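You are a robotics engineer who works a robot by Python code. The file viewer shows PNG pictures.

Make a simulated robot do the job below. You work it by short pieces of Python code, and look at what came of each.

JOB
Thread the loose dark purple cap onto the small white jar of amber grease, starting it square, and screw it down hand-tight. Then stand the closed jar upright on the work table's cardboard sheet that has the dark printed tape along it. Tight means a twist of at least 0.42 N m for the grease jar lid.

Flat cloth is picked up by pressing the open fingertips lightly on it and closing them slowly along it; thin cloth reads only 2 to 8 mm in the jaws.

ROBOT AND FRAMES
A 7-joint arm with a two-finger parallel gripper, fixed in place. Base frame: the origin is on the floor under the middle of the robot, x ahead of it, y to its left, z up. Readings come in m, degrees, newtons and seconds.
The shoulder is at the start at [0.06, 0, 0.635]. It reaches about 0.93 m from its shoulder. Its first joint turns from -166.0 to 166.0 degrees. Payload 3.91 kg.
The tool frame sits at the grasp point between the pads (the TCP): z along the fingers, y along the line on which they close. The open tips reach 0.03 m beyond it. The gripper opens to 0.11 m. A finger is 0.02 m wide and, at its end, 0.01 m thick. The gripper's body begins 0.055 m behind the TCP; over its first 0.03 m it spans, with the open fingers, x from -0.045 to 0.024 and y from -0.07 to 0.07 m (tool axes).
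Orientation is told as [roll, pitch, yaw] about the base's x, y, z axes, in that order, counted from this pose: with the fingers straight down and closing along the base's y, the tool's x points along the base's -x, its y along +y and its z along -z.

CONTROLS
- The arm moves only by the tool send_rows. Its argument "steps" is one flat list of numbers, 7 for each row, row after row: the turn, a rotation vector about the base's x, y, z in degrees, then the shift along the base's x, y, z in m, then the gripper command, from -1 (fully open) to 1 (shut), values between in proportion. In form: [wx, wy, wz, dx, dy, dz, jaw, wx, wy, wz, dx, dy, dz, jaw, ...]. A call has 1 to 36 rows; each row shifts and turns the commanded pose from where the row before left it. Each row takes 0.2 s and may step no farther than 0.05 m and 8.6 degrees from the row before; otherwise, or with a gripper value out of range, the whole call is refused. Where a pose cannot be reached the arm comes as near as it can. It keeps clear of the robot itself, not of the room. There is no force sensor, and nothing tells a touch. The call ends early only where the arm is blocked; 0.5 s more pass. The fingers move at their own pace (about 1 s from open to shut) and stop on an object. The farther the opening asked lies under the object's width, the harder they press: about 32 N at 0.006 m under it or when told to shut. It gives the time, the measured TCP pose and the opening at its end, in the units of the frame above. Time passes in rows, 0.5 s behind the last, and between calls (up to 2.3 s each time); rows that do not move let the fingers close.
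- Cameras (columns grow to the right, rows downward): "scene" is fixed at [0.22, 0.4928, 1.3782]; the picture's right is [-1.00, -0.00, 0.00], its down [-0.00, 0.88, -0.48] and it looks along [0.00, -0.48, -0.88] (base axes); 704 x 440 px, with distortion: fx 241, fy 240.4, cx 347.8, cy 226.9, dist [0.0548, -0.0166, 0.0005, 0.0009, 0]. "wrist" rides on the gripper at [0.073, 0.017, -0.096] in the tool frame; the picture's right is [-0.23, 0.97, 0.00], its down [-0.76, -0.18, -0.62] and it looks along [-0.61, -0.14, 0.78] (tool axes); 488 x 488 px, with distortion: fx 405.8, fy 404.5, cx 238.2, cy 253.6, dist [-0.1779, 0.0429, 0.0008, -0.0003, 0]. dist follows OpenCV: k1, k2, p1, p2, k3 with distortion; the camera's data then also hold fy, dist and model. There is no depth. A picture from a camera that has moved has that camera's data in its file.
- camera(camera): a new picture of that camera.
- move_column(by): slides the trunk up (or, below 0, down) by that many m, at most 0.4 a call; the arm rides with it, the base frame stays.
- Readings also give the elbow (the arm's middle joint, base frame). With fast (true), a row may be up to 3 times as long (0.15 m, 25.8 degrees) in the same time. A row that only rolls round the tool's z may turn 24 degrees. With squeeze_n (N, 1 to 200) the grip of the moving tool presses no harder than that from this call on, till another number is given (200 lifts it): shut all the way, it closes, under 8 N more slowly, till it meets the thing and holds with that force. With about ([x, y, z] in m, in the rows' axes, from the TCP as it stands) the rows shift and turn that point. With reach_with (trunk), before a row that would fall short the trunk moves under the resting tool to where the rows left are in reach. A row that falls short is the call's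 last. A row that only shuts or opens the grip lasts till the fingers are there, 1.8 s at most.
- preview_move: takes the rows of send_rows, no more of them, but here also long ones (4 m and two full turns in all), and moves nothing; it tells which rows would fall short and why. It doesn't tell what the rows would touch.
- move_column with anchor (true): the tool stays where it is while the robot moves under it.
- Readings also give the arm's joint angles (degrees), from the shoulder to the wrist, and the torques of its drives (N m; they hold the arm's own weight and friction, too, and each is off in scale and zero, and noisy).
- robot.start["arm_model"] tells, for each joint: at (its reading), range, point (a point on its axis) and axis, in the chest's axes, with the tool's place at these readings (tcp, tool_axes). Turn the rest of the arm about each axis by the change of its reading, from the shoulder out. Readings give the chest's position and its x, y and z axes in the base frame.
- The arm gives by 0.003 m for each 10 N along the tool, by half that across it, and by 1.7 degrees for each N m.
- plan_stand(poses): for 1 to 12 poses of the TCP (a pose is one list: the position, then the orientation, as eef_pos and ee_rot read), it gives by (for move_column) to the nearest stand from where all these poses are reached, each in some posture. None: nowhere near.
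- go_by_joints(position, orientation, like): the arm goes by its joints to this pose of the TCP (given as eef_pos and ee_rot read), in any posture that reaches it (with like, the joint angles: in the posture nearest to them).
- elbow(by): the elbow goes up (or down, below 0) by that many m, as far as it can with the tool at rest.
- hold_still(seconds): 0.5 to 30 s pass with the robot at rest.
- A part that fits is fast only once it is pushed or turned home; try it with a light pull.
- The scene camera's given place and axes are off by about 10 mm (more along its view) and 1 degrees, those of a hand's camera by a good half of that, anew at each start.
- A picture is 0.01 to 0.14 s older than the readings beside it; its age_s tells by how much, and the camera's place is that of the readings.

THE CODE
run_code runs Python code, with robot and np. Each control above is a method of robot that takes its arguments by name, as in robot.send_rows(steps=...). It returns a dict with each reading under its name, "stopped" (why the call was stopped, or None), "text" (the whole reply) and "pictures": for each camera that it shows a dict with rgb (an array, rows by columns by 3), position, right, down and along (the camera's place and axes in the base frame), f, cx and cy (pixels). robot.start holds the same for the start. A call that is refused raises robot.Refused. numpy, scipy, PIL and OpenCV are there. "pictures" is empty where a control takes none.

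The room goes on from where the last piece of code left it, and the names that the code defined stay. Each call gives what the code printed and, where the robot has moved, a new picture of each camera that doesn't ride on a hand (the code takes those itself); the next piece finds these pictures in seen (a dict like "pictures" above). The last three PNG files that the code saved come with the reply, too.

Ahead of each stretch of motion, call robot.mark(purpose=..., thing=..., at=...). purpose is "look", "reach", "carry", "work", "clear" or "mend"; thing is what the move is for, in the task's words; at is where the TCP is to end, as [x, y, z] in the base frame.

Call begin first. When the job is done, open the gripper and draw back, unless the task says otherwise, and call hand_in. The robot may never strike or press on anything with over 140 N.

Request:
begin()

```text
The code runs in /workdir/runs/start0.
clock: 0.0
eef_pos: [-0.0254, 0.4078, 0.9356]
ee_rot: [0.1, -0.1, 0.0]
width: 0.11
joint angles: [-81.0, 9.9, 26.8, 62.8, -4.8, 108.2, 105.9]
joint torques: [-0.44, -10.58, 0.39, -6.3, 0.1, 0.05, -0.03]
elbow: [0.0575, 0.0991, 0.9973]
trunk travel left (down, up): [-0.19, 0.0]
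chest position: [-0.0013, 0.0028, 0.6341]
chest axes: [[1.0, 0.0, 0.0007], [0.0, 1.0, -0.0031], [-0.0007, 0.0031, 1.0]]
at 0 s; pictures: scene
```

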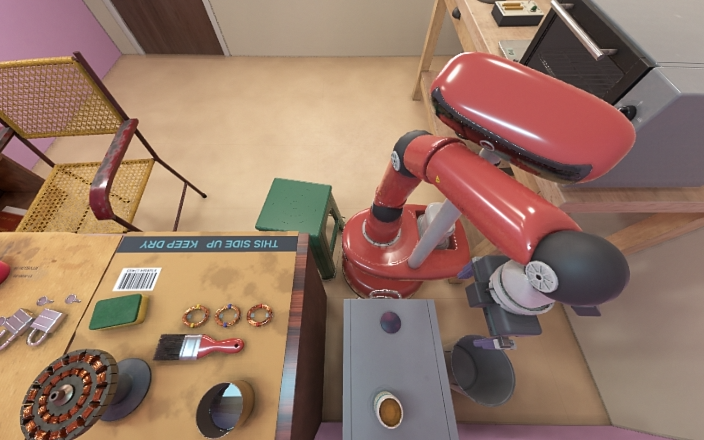

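```python
from PIL import Image
import cv2
s=robot.start
for k,v in s.items():
    if k!='pictures': print(k, v)
p=s['pictures']['scene']
print({k:v for k,v in p.items() if k!='rgb'})
rgb=p['rgb']
Image.fromarray(rgb).resize((1408,880),Image.LANCZOS).save('scene.png')
Image.fromarray(rgb[270:440,320:540]).resize((1320,1020),Image.LANCZOS).save('crop.png')
w=robot.camera(camera='wrist')
pw=w['pictures']['wrist']
print({k:v for k,v in pw.items() if k!='rgb'})
Image.fromarray(pw['rgb']).resize((976,976),Image.LANCZOS).save('w.png')
```

```text
stopped None
text clock: 0.0
eef_pos: [-0.0254, 0.4078, 0.9356]
ee_rot: [0.1, -0.1, 0.0]
width: 0.11
joint angles: [-81.0, 9.9, 26.8, 62.8, -4.8, 108.2, 105.9]
joint torques: [-0.44, -10.58, 0.39, -6.3, 0.1, 0.05, -0.03]
elbow: [0.0575, 0.0991, 0.9973]
trunk travel left (down, up): [-0.19, 0.0]
chest position: [-0.0013, 0.0028, 0.6341]
chest axes: [[1.0, 0.0, 0.0007], [0.0, 1.0, -0.0031], [-0.0007, 0.0031, 1.0]]
clock 0.0
eef_pos [-0.0254, 0.4078, 0.9356]
ee_rot [0.1, -0.1, 0.0]
width 0.11
joint angles [-81.0, 9.9, 26.8, 62.8, -4.8, 108.2, 105.9]
joint torques [-0.44, -10.58, 0.39, -6.3, 0.1, 0.05, -0.03]
elbow [0.0575, 0.0991, 0.9973]
trunk travel left (down, up) [-0.19, 0.0]
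chest position [-0.0013, 0.0028, 0.6341]
chest axes [[1.0, 0.0, 0.0007], [0.0, 1.0, -0.0031], [-0.0007, 0.0031, 1.0]]
arm_model {'at': [-81.0, 9.88, 26.77, 62.83, -4.76, 108.15, 105.94], 'range': [[-164.0, 164.0], [-84.0, 118.0], [-147.0, 147.0], [2.0, 147.0], [-164.0, 164.0], [-115.0, 115.0], [-172.0, 172.0]], 'point': [[0.0603, -0.0015, -0.1673], [0.0605, -0.002, 0.0002], [0.0636, 0.0167, 0.1109], [0.0591, 0.0961, 0.3635], [0.0365, 0.1863, 0.4344], [-0.0248, 0.4006, 0.5088], [-0.0248, 0.401, 0.4388]], 'axis': [[-0.0007, 0.0031, -1.0], [-0.9877, 0.1564, 0.0012], [0.0276, 0.1665, 0.9857], [-0.9512, -0.2988, 0.0771], [-0.2608, 0.912, 0.3165], [-0.9616, -0.2744, -0.0016], [0.0001, 0.0055, -1.0]], 'slides': [False, False, False, False, False, False, False], 'tcp': [-0.0247, 0.4017, 0.3038], 'tool_axes': [[-1.0, 0.0002, -0.0001], [0.0002, 1.0, 0.0055], [0.0001, 0.0055, -1.0]]}
{'position': array([0.22  , 0.4928, 1.3782]), 'right': array([-1.   , -0.001,  0.   ]), 'down': array([-8.000e-04,  8.788e-01, -4.772e-01]), 'along': array([ 5.000e-04, -4.772e-01, -8.788e-01]), 'f': 241.0, 'cx': 347.8, 'cy': 226.9, 'fy': 240.4, 'dist': array([ 0.0548, -0.0166,  0.0005,  0.0009,  0.    ]), 'model': 'radial', 'age_s': 0.062}
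{'position': array([-0.0977,  0.4256,  1.032 ]), 'right': array([ 2.276e-01,  9.737e-01, -4.000e-04]), 'down': array([ 0.7613, -0.1777,  0.6236]), 'along': array([ 0.6071, -0.1422, -0.7818]), 'f': 405.8, 'cx': 238.2, 'cy': 253.6, 'fy': 404.5, 'dist': array([-0.1779,  0.0429,  0.0008, -0.0003,  0.    ]), 'model': 'radial', 'age_s': 0.034}
at 0 s; pictures: scene.png, crop.png, w.png
```

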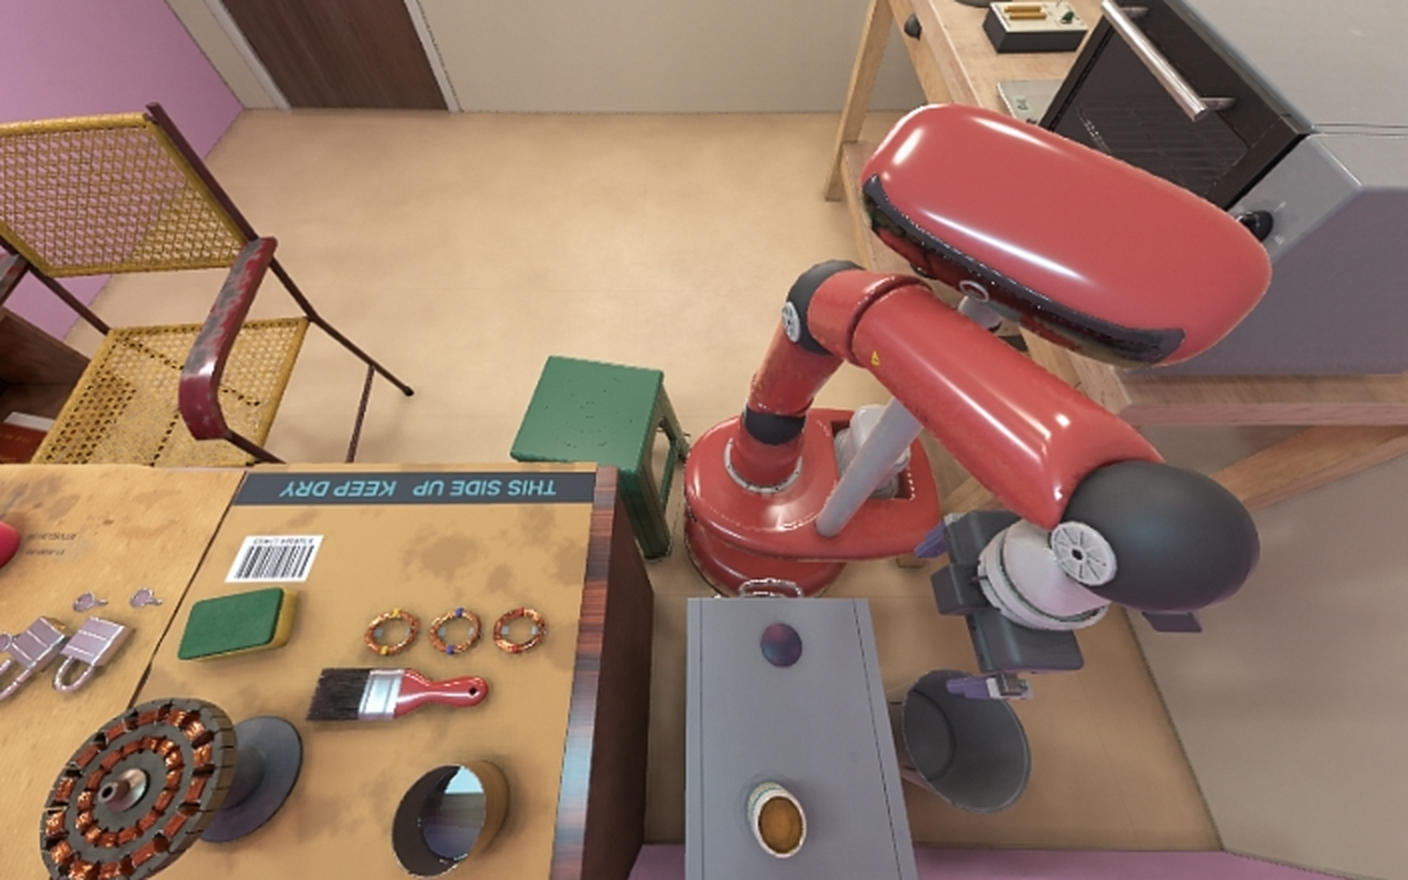

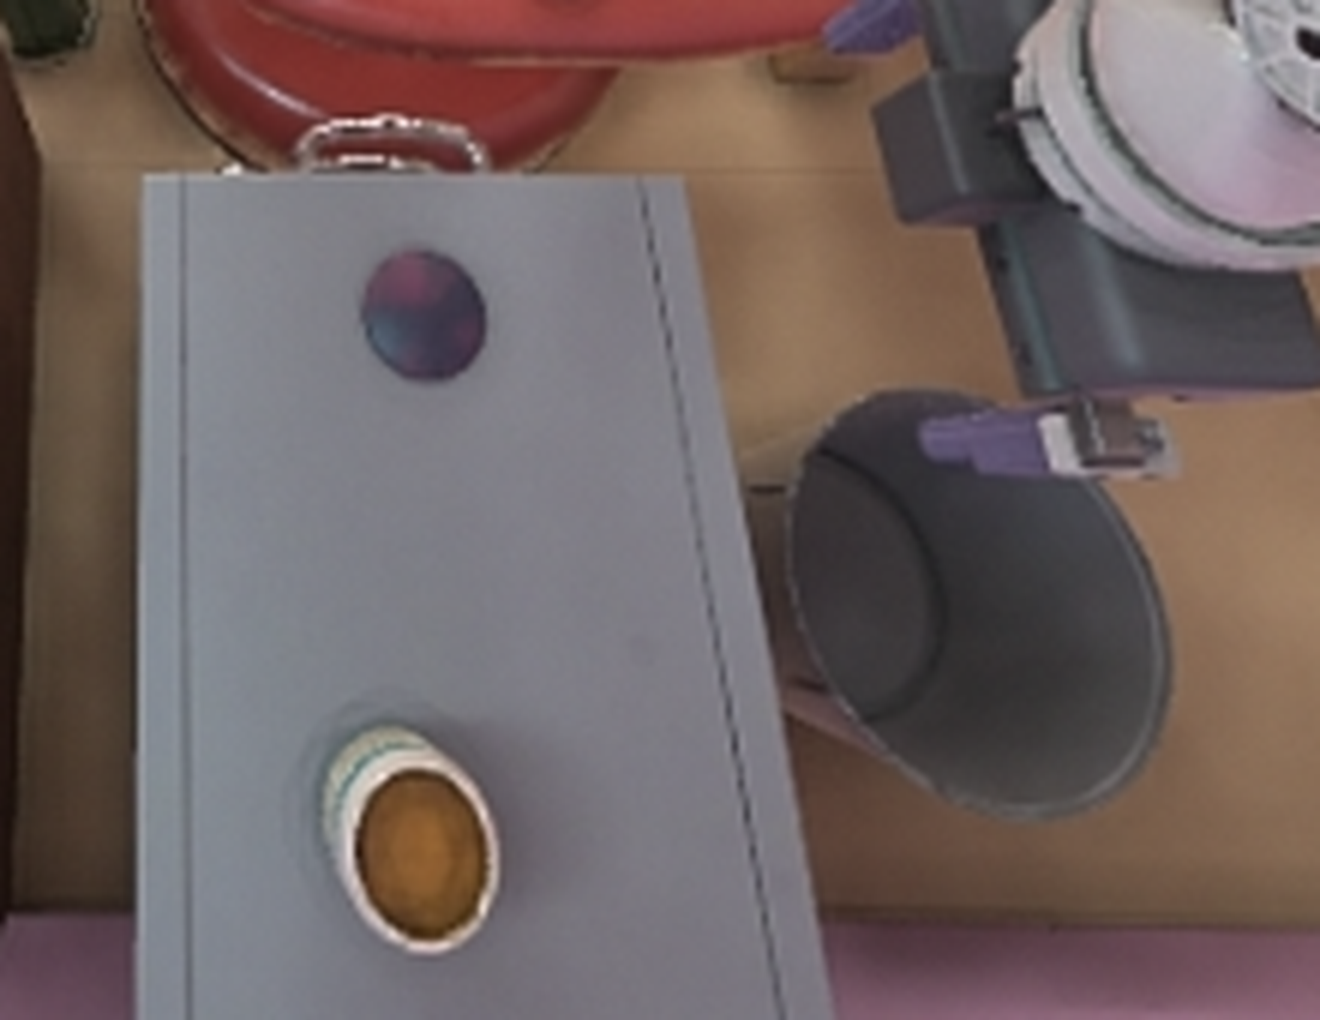

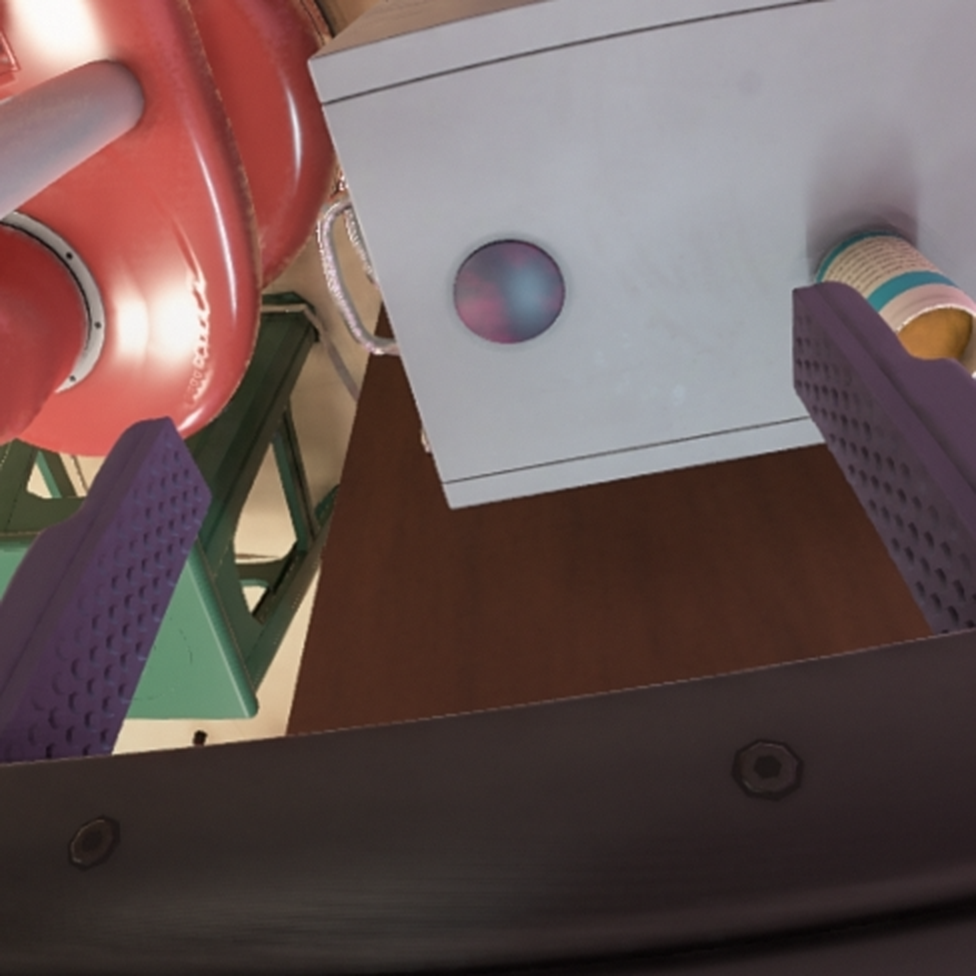

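```python
from scipy.spatial.transform import Rotation as Rot
def KD(p):
    return np.array([[p['f'],0,p['cx']],[0,p.get('fy',p['f']),p['cy']],[0,0,1.]]), np.array(p['dist'],float)
def RM(p): 
    R=np.array([p['right'],p['down'],p['along']],float).T
    u,_,vt=np.linalg.svd(R); return u@vt
def ray(p,u,v):
    K,D=KD(p)
    n=cv2.undistortPointsIter(np.array([[[u,v]]],float),K,D,None,None,(3,100,1e-10))[0,0]
    d=RM(p)@np.array([n[0],n[1],1.]); return np.array(p['position'],float),d/np.linalg.norm(d)
def proj(p,X):
    K,D=KD(p); X=np.atleast_2d(np.array(X,float))
    c=(X-np.array(p['position']))@RM(p)
    return cv2.projectPoints(c,np.zeros(3),np.zeros(3),K,D)[0][:,0]
def onz(p,u,v,z):
    o,d=ray(p,u,v); return o+d*(z-o[2])/d[2]
def tri(*obs):
    A=np.zeros((3,3));b=np.zeros(3);rs=[]
    for p,u,v in obs:
        o,d=ray(p,u,v);M=np.eye(3)-np.outer(d,d);A+=M;b+=M@o;rs.append((o,M))
    X=np.linalg.solve(A,b)
    return X,[round(float(np.linalg.norm(M@(X-o))),4) for o,M in rs]
def crop(p,x0,y0,x1,y1,k,name,g=1.0):
    a=p['rgb'][y0:y1,x0:x1]
    if g!=1: a=(255*(a/255.)**g).astype(np.uint8)
    Image.fromarray(a).resize(((x1-x0)*k,(y1-y0)*k),Image.BICUBIC).save(name)
S0=p;W0=pw
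print('cap',tri((S0,320+424/6-.5,270+315/6-.5),(W0,510/2-.5,291/2-.5)))
print('corner near',tri((S0,320+685/6-.5,270+176/6-.5),(W0,309/2-.5,59/2-.5)))
print('corner far',tri((S0,320+143/6-.5,270+174/6-.5),(W0,451/2-.5,509/2-.5)))
crop(W0,200,95,310,195,9,'a.png')
crop(W0,390,95,488,205,9,'b.png')
crop(S0,360,375,420,440,14,'c.png')
```

```text
cap (array([0.09166648, 0.39757277, 0.59267546]), [0.003, 0.003])
corner near (array([-0.05652134,  0.32355405,  0.57587213]), [0.002, 0.002])
corner far (array([0.23431496, 0.3284446 , 0.60026146]), [0.0009, 0.0009])
at 0 s; pictures: a.png, b.png, c.png
```

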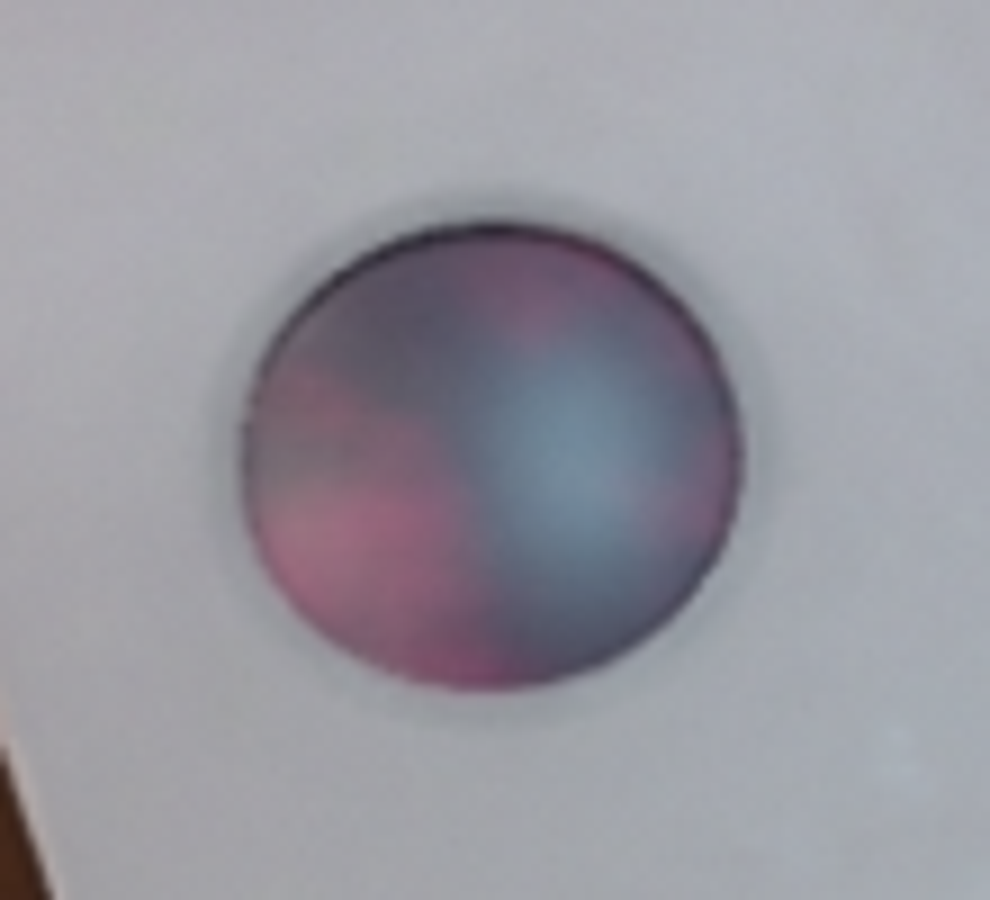

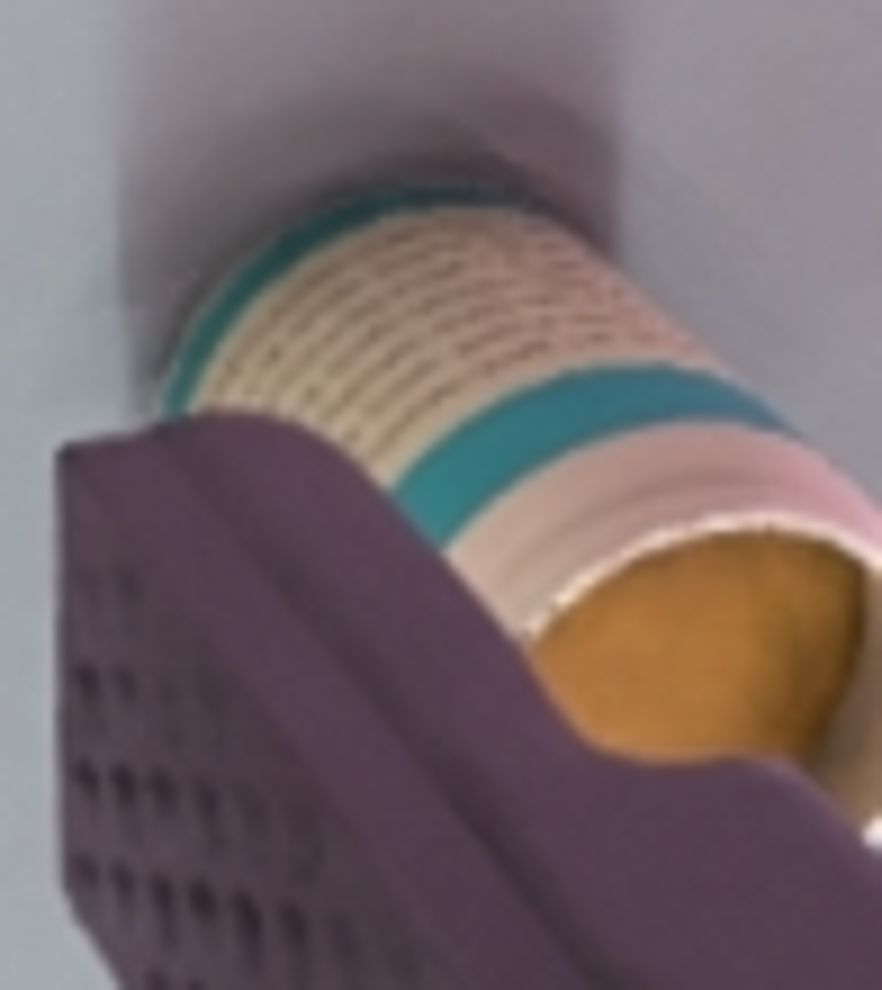

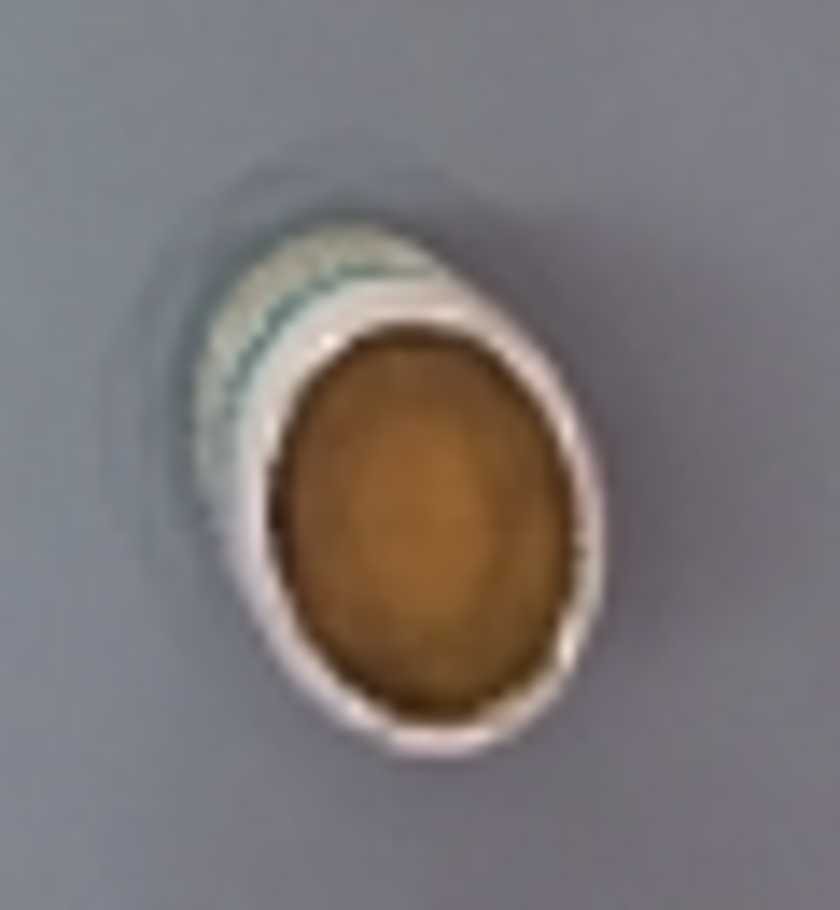

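```python
zc=0.585
for nm,(u,v) in dict(c1=(343.3,298.6),c2=(433.7,298.9),c3=(342.5,439),c4=(458.5,439)).items(): print(nm,onz(S0,u,v,zc))
# jar rim in scene
rim=[(360+255/14,375+500/14),(360+600/14,375+545/14),(360+410/14,375+312/14),(360+440/14,375+752/14)]
for z in (0.62,0.64,0.66,0.68):
    P=np.array([onz(S0,u-.5,v-.5,z) for u,v in rim]); print(z,P.mean(0).round(4),np.linalg.norm(P[0]-P[1]).round(4),np.linalg.norm(P[2]-P[3]).round(4))
rimw=[(390+530/9,95+635/9),(390+600/9,95+570/9),(390+680/9,95+528/9),(390+770/9,95+517/9),(390+870/9,95+555/9)]
for z in (0.62,0.64,0.66,0.68):
    print(z,[onz(W0,u-.5,v-.5,z).round(3)[:2] for u,v in rimw])
basew=[(390+160/9,95+400/9),(390+230/9,95+285/9),(390+330/9,95+205/9),(390+440/9,95+180/9),(390+560/9,95+205/9)]
print([onz(W0,u-.5,v-.5,zc).round(3)[:2] for u,v in basew])
# floor points
for nm,(u,v) in dict(wall=(420,423),wall2=(600,425),tablefoot=(327,296),tablefoot2=(322,422)).items(): print(nm,onz(S0,u,v,0))
for z in (0.7,0.75,0.8,0.85): print(z,onz(S0,309,233,z),onz(S0,291,439,z))
Image.fromarray(S0['rgb'][215:440,0:340]).resize((1360,900),Image.BICUBIC).save('a.png')
```

```text
c1 [0.23469059 0.32457225 0.585     ]
c2 [-0.05361423  0.3236676   0.585     ]
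c3 [0.23338965 0.6616111  0.585     ]
c4 [-0.052985    0.65894054  0.585     ]
0.62 [0.1159 0.6036 0.62  ] 0.0606 0.0606
0.64 [0.1187 0.6007 0.64  ] 0.059 0.059
0.66 [0.1214 0.5978 0.66  ] 0.0574 0.0574
0.68 [0.1242 0.5948 0.68  ] 0.0558 0.0558
0.62 [array([0.149, 0.619]), array([0.141, 0.628]), array([0.137, 0.639]), array([0.138, 0.651]), array([0.146, 0.666])]
0.64 [array([0.137, 0.61 ]), array([0.13 , 0.618]), array([0.126, 0.628]), array([0.126, 0.64 ]), array([0.134, 0.654])]
0.66 [array([0.125, 0.6  ]), array([0.118, 0.608]), array([0.114, 0.618]), array([0.115, 0.629]), array([0.122, 0.643])]
0.68 [array([0.113, 0.591]), array([0.106, 0.599]), array([0.103, 0.608]), array([0.103, 0.618]), array([0.11 , 0.631])]
[array([0.124, 0.581]), array([0.109, 0.591]), array([0.1  , 0.604]), array([0.1  , 0.619]), array([0.106, 0.636])]
wall [-0.09813814  0.73090758  0.        ]
wall2 [-8.76547754e-01  7.26171113e-01  2.22044605e-16]
tablefoot [0.33703541 0.18630661 0.        ]
tablefoot2 [0.33469514 0.72995369 0.        ]
0.7 [0.34279115 0.14658919 0.7       ] [0.34053515 0.6368536  0.7       ]
0.75 [0.33373843 0.17211343 0.75      ] [0.33164875 0.62623331 0.75      ]
0.8 [0.3246857  0.19763767 0.8       ] [0.32276235 0.61561302 0.8       ]
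0.85 [0.31563298 0.22316191 0.85      ] [0.31387595 0.60499274 0.85      ]
at 0 s; pictures: a.png
```

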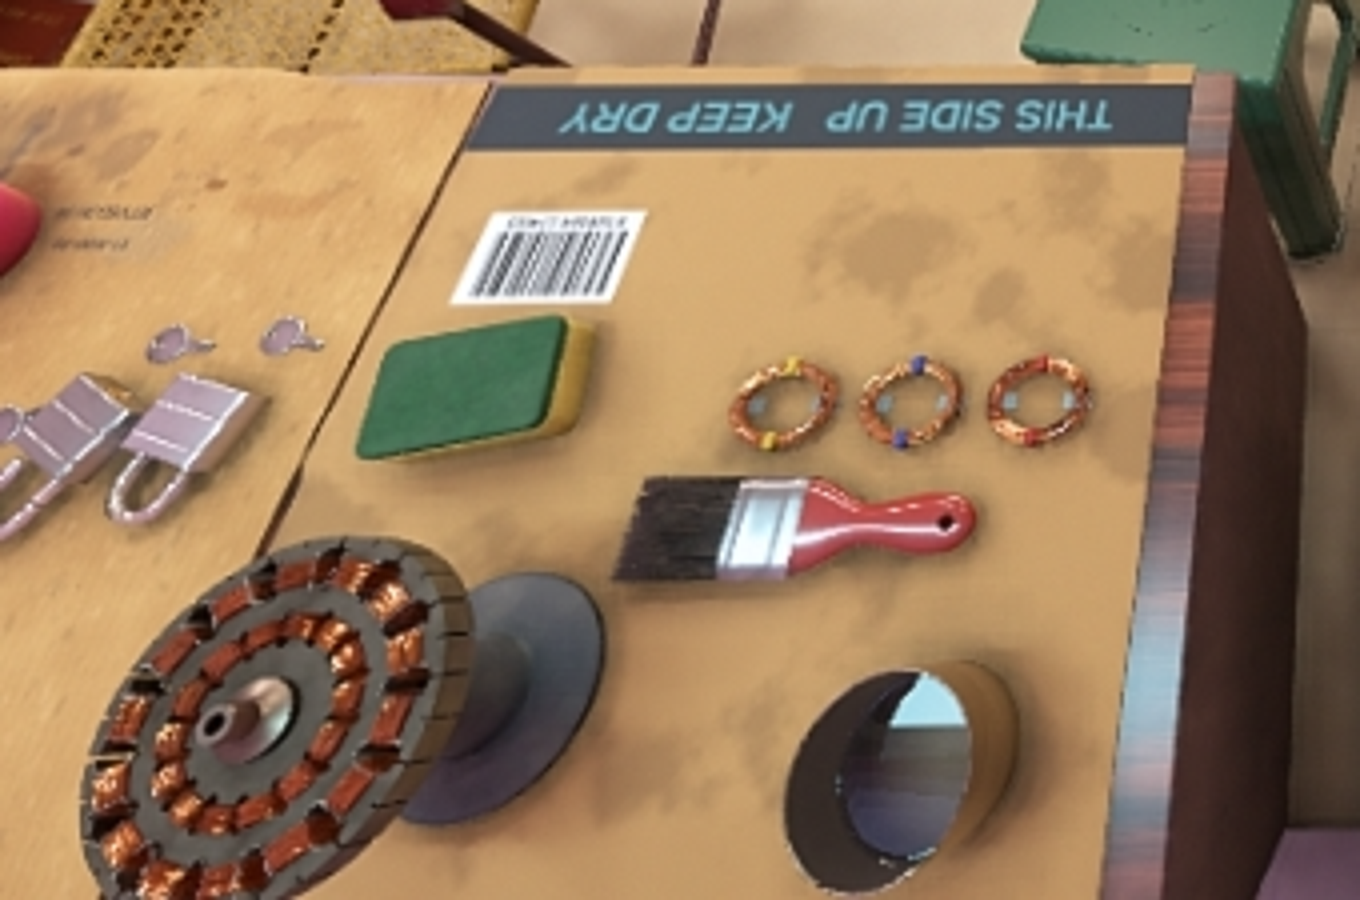

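```python
crop(S0,445,220,645,370,6,'a.png',0.8)
print(proj(S0,W0['position']), proj(S0,[[-0.0254,0.4078+0.06,0.9056],[-0.0254,0.4078-0.06,0.9056]]))
for z in (1.0,1.03,1.06): print(z,onz(S0,600,315,z),onz(S0,578,315,z),onz(S0,596,306,z))
R0=np.array([[-1,0,0],[0,1,0],[0,0,-1.]]).T
def Rtool(rot): return Rot.from_euler('xyz',rot,degrees=True).as_matrix()@R0
def show(r):
    print({k:r[k] for k in ('clock','eef_pos','ee_rot','width','joint angles','joint torques','elbow','stopped') if k in r})
print(robot.preview_move(steps=[0,0,90,0.115,-0.01,-0.12,-1, 0,0,0,0,0,-0.195,-1, 0,0,0,0,0,0.15,-1, 0,0,150,0.04,0.21,0,-1,0,0,0,0,0,-0.08,-1,0,0,-140,0,0,0,-1,0,0,-140,0,0,0,-1])['text'])
```

```text
[[584.97315785 306.17499566]] [[490.13186743 344.73505413]
 [471.98752532 276.50302939]]
1.0 [-0.14231122  0.43141212  1.        ] [-0.11161195  0.43186257  1.        ] [-0.14280265  0.41892261  1.        ]
1.03 [-0.11357156  0.4362816   1.03      ] [-0.08530746  0.43669631  1.03      ] [-0.11402402  0.42478279  1.03      ]
1.06 [-0.08483191  0.44115108  1.06      ] [-0.05900297  0.44153006  1.06      ] [-0.08524538  0.43064298  1.06      ]
every row is in reach
at 0 s; pictures: scene, a.png
```

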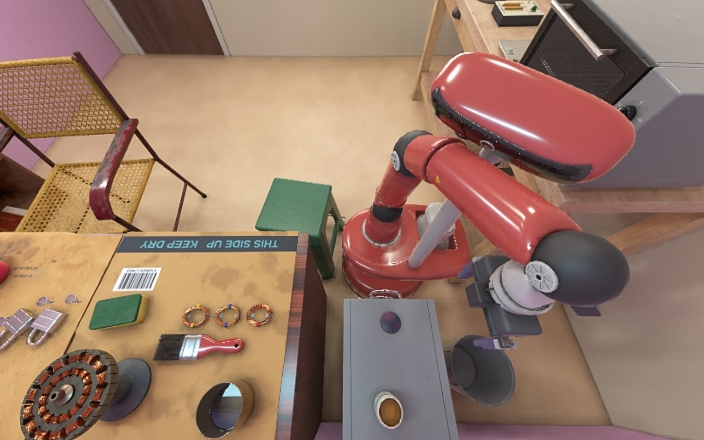

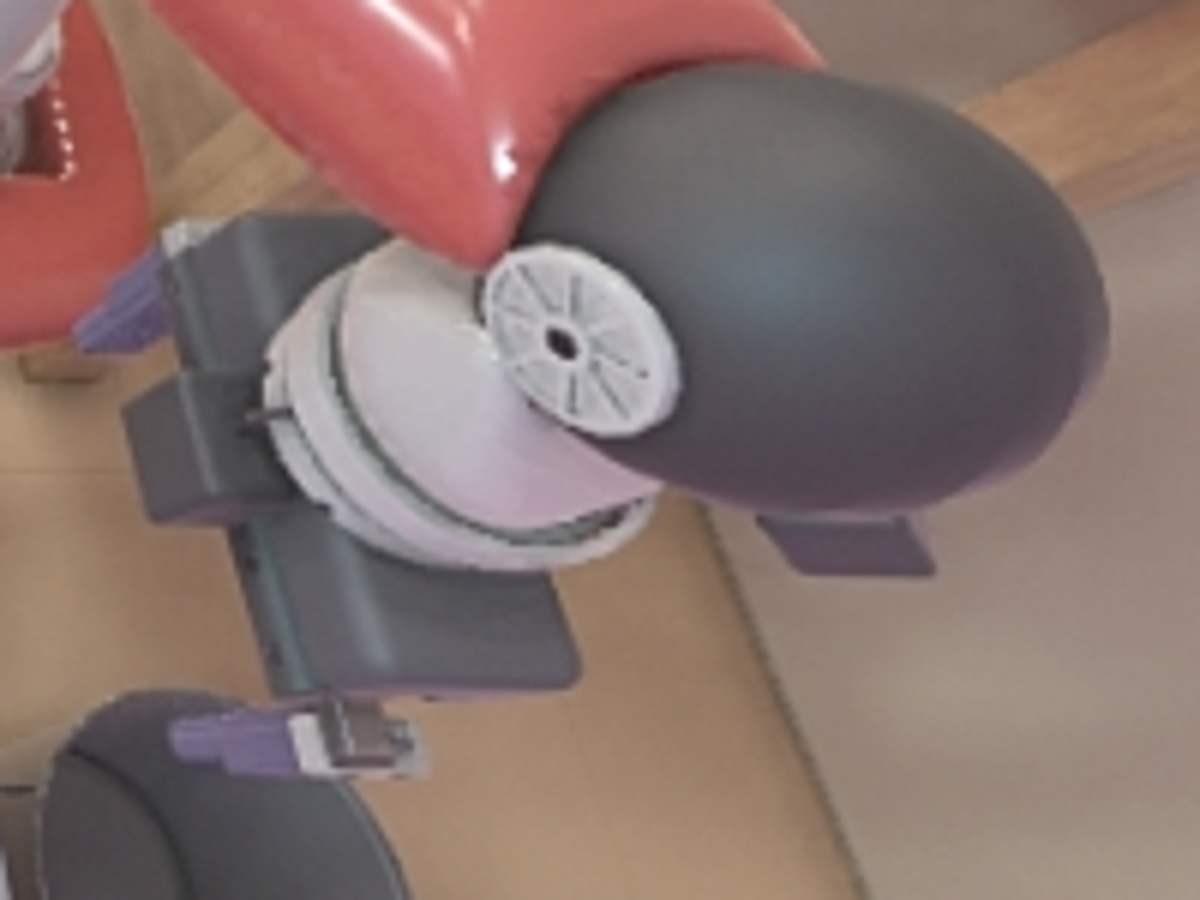

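```python
Rt0=Rtool(s['ee_rot']); 
camT=Rt0.T@(W0['position']-np.array(s['eef_pos'])); camR=Rt0.T@RM(W0)
print(camT,camR.T)
def wcam(pos,rot):
    R=Rtool(rot); q=dict(W0); q['position']=np.array(pos)+R@camT; M=R@camR
    q['right'],q['down'],q['along']=M.T; return q
for pos,yaw in [((0.04,0.41,0.88),45),((0.05,0.41,0.86),60),((0.07,0.41,0.85),75),((0.09,0.41,0.85),90),((0.09,0.40,0.72),120)]:
    q=wcam(pos,(0,0,yaw)); print(pos,yaw,proj(q,[[0.092,0.398,0.593],[0.128,0.607,0.675],[0.128,0.607,0.585],[0.128,0.72,0.585]]).round().tolist())
```

```text
[ 0.07213164  0.01796844 -0.09649483] [[-0.22760396  0.97375062  0.00248437]
 [-0.76239863 -0.17661435 -0.62253972]
 [-0.60575967 -0.14358658  0.78258426]]
(0.04, 0.41, 0.88) 45 [[198.0, 94.0], [361.0, 264.0], [342.0, 214.0], [408.0, 255.0]]
(0.05, 0.41, 0.86) 60 [[194.0, 80.0], [318.0, 292.0], [306.0, 237.0], [359.0, 289.0]]
(0.07, 0.41, 0.85) 75 [[208.0, 59.0], [282.0, 302.0], [275.0, 245.0], [312.0, 307.0]]
(0.09, 0.41, 0.85) 90 [[232.0, 46.0], [246.0, 302.0], [245.0, 245.0], [264.0, 312.0]]
(0.09, 0.4, 0.72) 120 [[235.0, 105.0], [101.0, 417.0], [126.0, 323.0], [115.0, 391.0]]
at 0 s; pictures: none, as the robot has not moved
```

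```python
cmd=dict(p=np.array(s['eef_pos'],float),R=Rot.from_euler('xyz',s['ee_rot'],degrees=True),jaw=-1.0)
def jawv(w): return float(np.clip(1-2*w/0.11,-1,1))
def prof(n):
    if n<=2: return np.arange(1,n+1)/n
    w=np.ones(n); w[0]=w[-1]=0.5
    return np.cumsum(w)/w.sum()
def rows_to(p,dyaw=0.,jaw=None,vmax=0.04,wmax=8.0,level=True,c=None):
    c=c or cmd
    p=np.array(p,float); d=p-c['p']
    e=c['R'].as_euler('xyz',degrees=True)
    n=max(1,int(np.ceil(max(np.linalg.norm(d)/vmax,abs(dyaw)/wmax))))
    if n>2: n+=1
    j1=c['jaw'] if jaw is None else jaw
    out=[];Rp=c['R'];pp=c['p'].copy()
    for t in prof(n):
        k=(1-t) if level else 1
        Rn=Rot.from_euler('xyz',[e[0]*k,e[1]*k,e[2]+dyaw*t],degrees=True); pn=c['p']+d*t
        out.append(list((Rn*Rp.inv()).as_rotvec(degrees=True))+list(pn-pp)+[c['jaw']+(j1-c['jaw'])*t])
        Rp,pp=Rn,pn
    c['p'],c['R'],c['jaw']=pp,Rp,j1
    return out
LOG=[];V=[]
def send(rows,**k):
    r=robot.send_rows(steps=[float(x) for row in rows for x in row],**k); LOG.append(r); show(r)
    print('cmd',cmd['p'].round(4),cmd['R'].as_euler('xyz',degrees=True).round(2)); return r
def wpic(name='w.png',k=2,g=1.0):
    r=robot.camera(camera='wrist'); q=r['pictures']['wrist']; q['pos']=np.array(LOG[-1]['eef_pos']); q['rot']=np.array(LOG[-1]['ee_rot']); V.append(q)
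    crop(q,0,0,488,488,k,name,g); print('view',len(V)-1); return q
W0['pos']=np.array(s['eef_pos']);W0['rot']=np.array(s['ee_rot']);V.append(W0)
robot.mark(purpose='reach',thing='dark purple cap',at=[0.092,0.40,0.617])
r=send(rows_to([0.06,0.408,0.855],65))
q=wpic()
```

```text
{'clock': 3.0, 'eef_pos': [0.0604, 0.4067, 0.8559], 'ee_rot': [-0.3, 0.1, 65.1], 'width': 0.11, 'joint angles': [-66.0, 3.9, 25.9, 83.8, -1.9, 92.8, 26.8], 'joint torques': [0.01, -8.99, -0.05, -6.67, 0.12, 0.09, 0.05], 'elbow': [0.0689, 0.0607, 1.0056], 'stopped': None}
cmd [0.06  0.408 0.855] [ 0.  0. 65.]
view 1
at 3 s; pictures: scene, w.png
```

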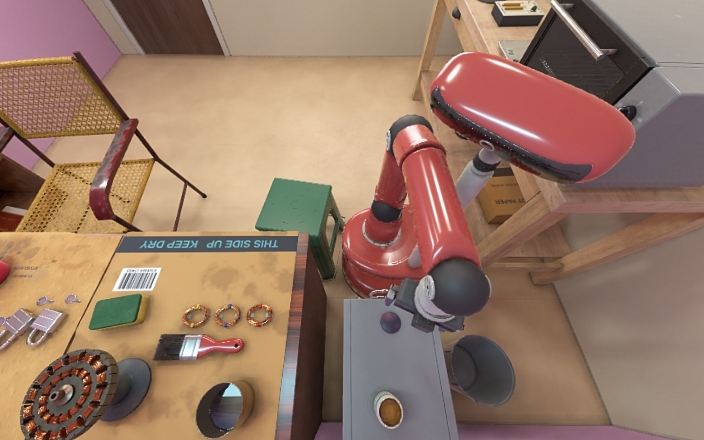

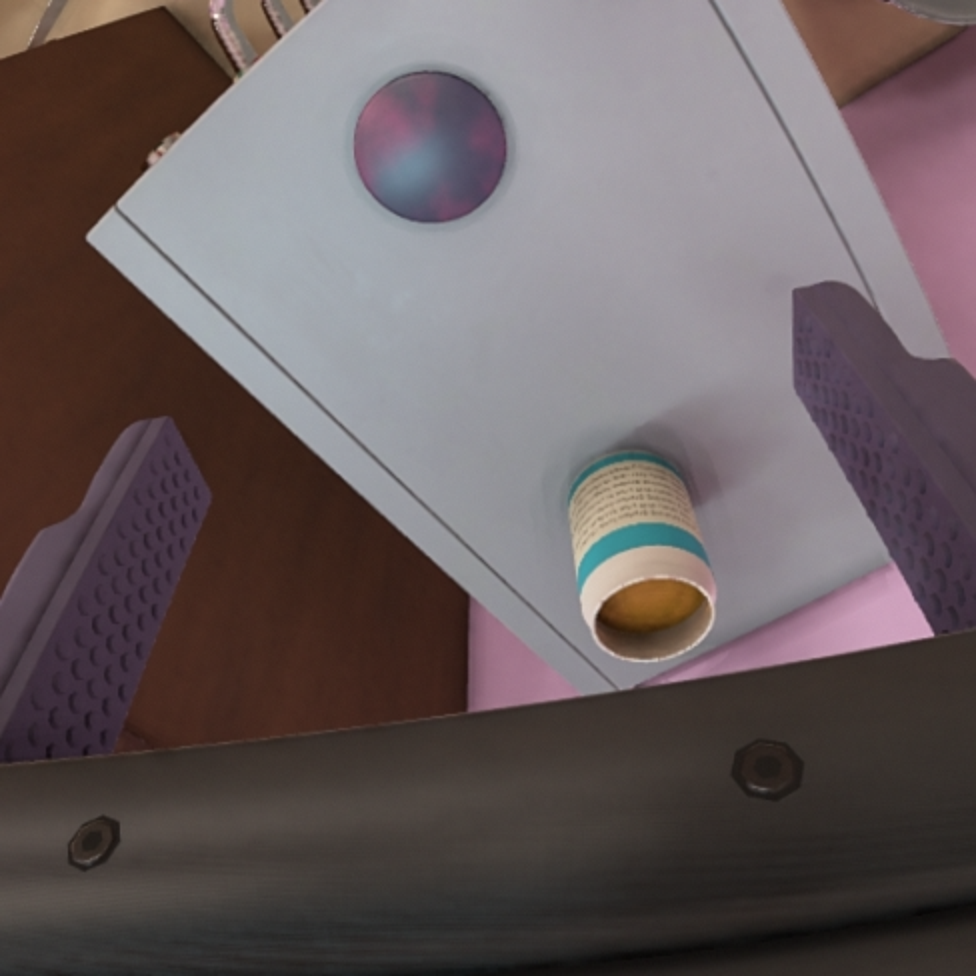

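```python
W1=V[1]
crop(W1,165,25,265,125,9,'a.png')
crop(W1,270,215,380,345,8,'b.png')
print('cap',tri((W0,200+492/9-.5,95+458/9-.5),(W1,431/2-.5,147/2-.5)))
print('corner',tri((W0,451/2-.5,509/2-.5),(W1,86/2-.5,237/2-.5)))
print('line end',tri((W0,443/2-.5,483/2-.5),(W1,115/2-.5,206/2-.5)))
for u,v in [(892,563),(760,630),(640,686),(469,595),(469,705)]: print(onz(W1,u/2-.5,v/2-.5,0.585))
for u,v in [(842,107),(976,32)]: print(onz(W1,u/2-.5,v/2-.5,0.0))
```

```text
cap (array([0.08007291, 0.40084275, 0.61759444]), [0.001, 0.001])
corner (array([0.22295082, 0.33195192, 0.61377342]), [0.0009, 0.0009])
line end (array([0.20213757, 0.33193005, 0.6123096 ]), [0.0008, 0.0008])
[0.01333681 0.77528315 0.585     ]
[0.10978574 0.77629264 0.585     ]
[0.20376436 0.77512881 0.585     ]
[0.24246052 0.62875408 0.585     ]
[0.31235023 0.71646788 0.585     ]
[-0.20639849  0.73515514  0.        ]
[-0.37815816  0.74652497  0.        ]
at 3 s; pictures: a.png, b.png
```

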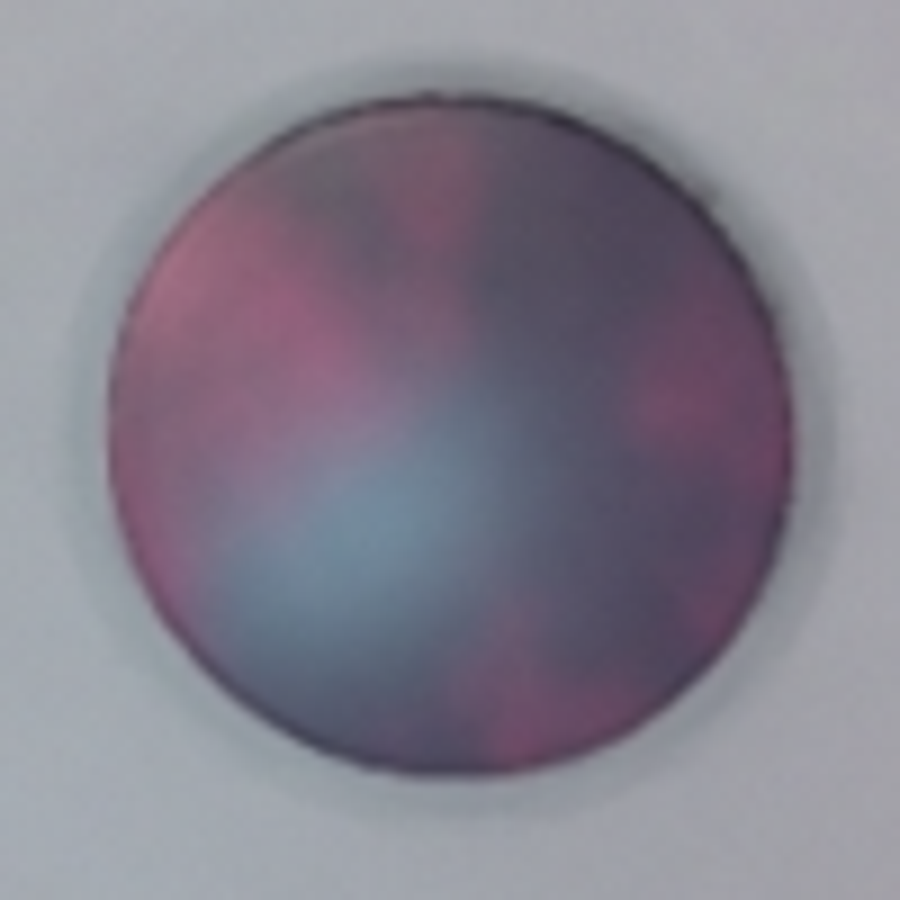

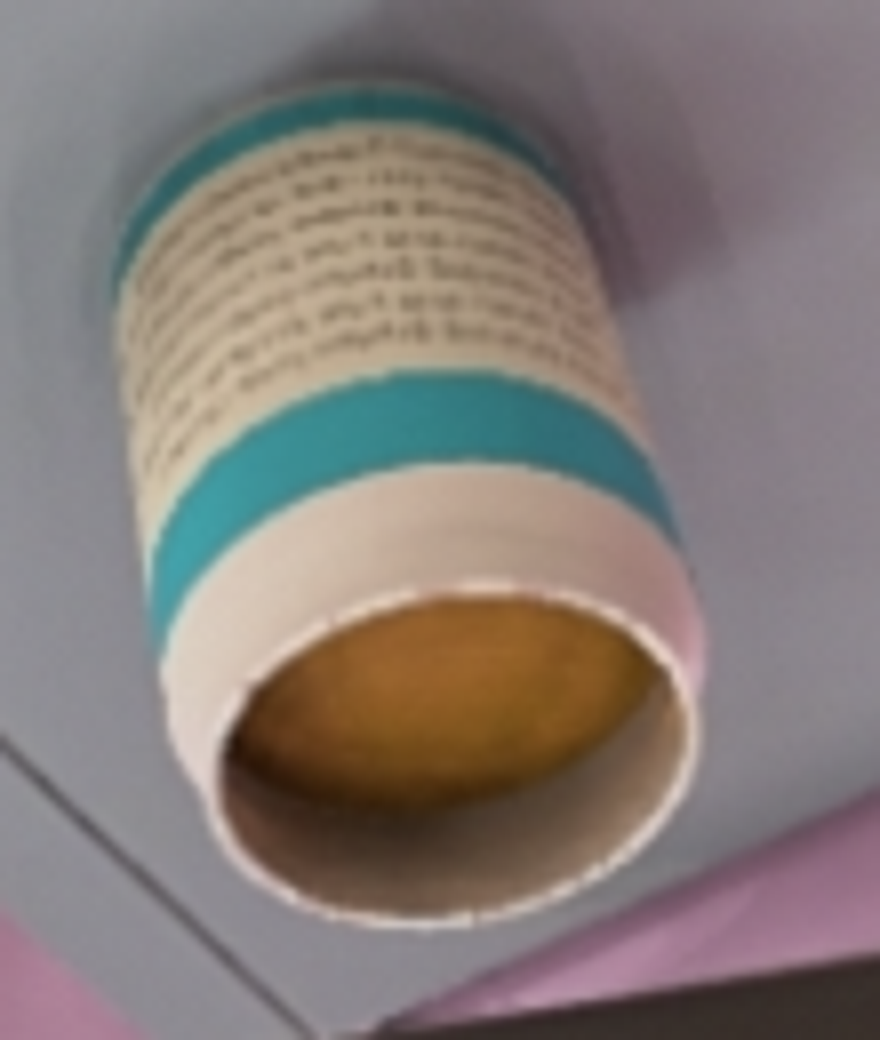

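```python
for q in V:
    R=Rtool(q['rot']); print((R.T@(q['position']-q['pos'])).round(4),(R.T@RM(q)).T.round(4).tolist())
r=robot.camera(camera='wrist'); print(r['text']); print({k:v for k,v in r['pictures']['wrist'].items() if k!='rgb'}); print(W1['position'],W1['along'])
crop(W1,50,195,130,275,11,'a.png',0.7)
crop(W1,380,125,460,205,11,'b.png',0.7)
```

```text
[ 0.0721  0.018  -0.0965] [[-0.2276, 0.9738, 0.0025], [-0.7624, -0.1766, -0.6225], [-0.6058, -0.1436, 0.7826]]
[ 0.0719  0.0173 -0.0954] [[-0.2293, 0.9734, -0.0012], [-0.7618, -0.1803, -0.6222], [-0.6058, -0.1418, 0.7829]]
taken
{'position': array([0.014 , 0.3491, 0.9513]), 'right': array([-0.7863,  0.6178, -0.0043]), 'down': array([0.4818, 0.6175, 0.6218]), 'along': array([ 0.3868,  0.4869, -0.7831]), 'f': 405.8, 'cx': 238.2, 'cy': 253.6, 'fy': 404.5, 'dist': array([-0.1779,  0.0429,  0.0008, -0.0003,  0.    ]), 'model': 'radial', 'age_s': 0.03}
[0.014  0.3491 0.9513] [ 0.3868  0.4869 -0.7831]
at 3 s; pictures: a.png, b.png
```

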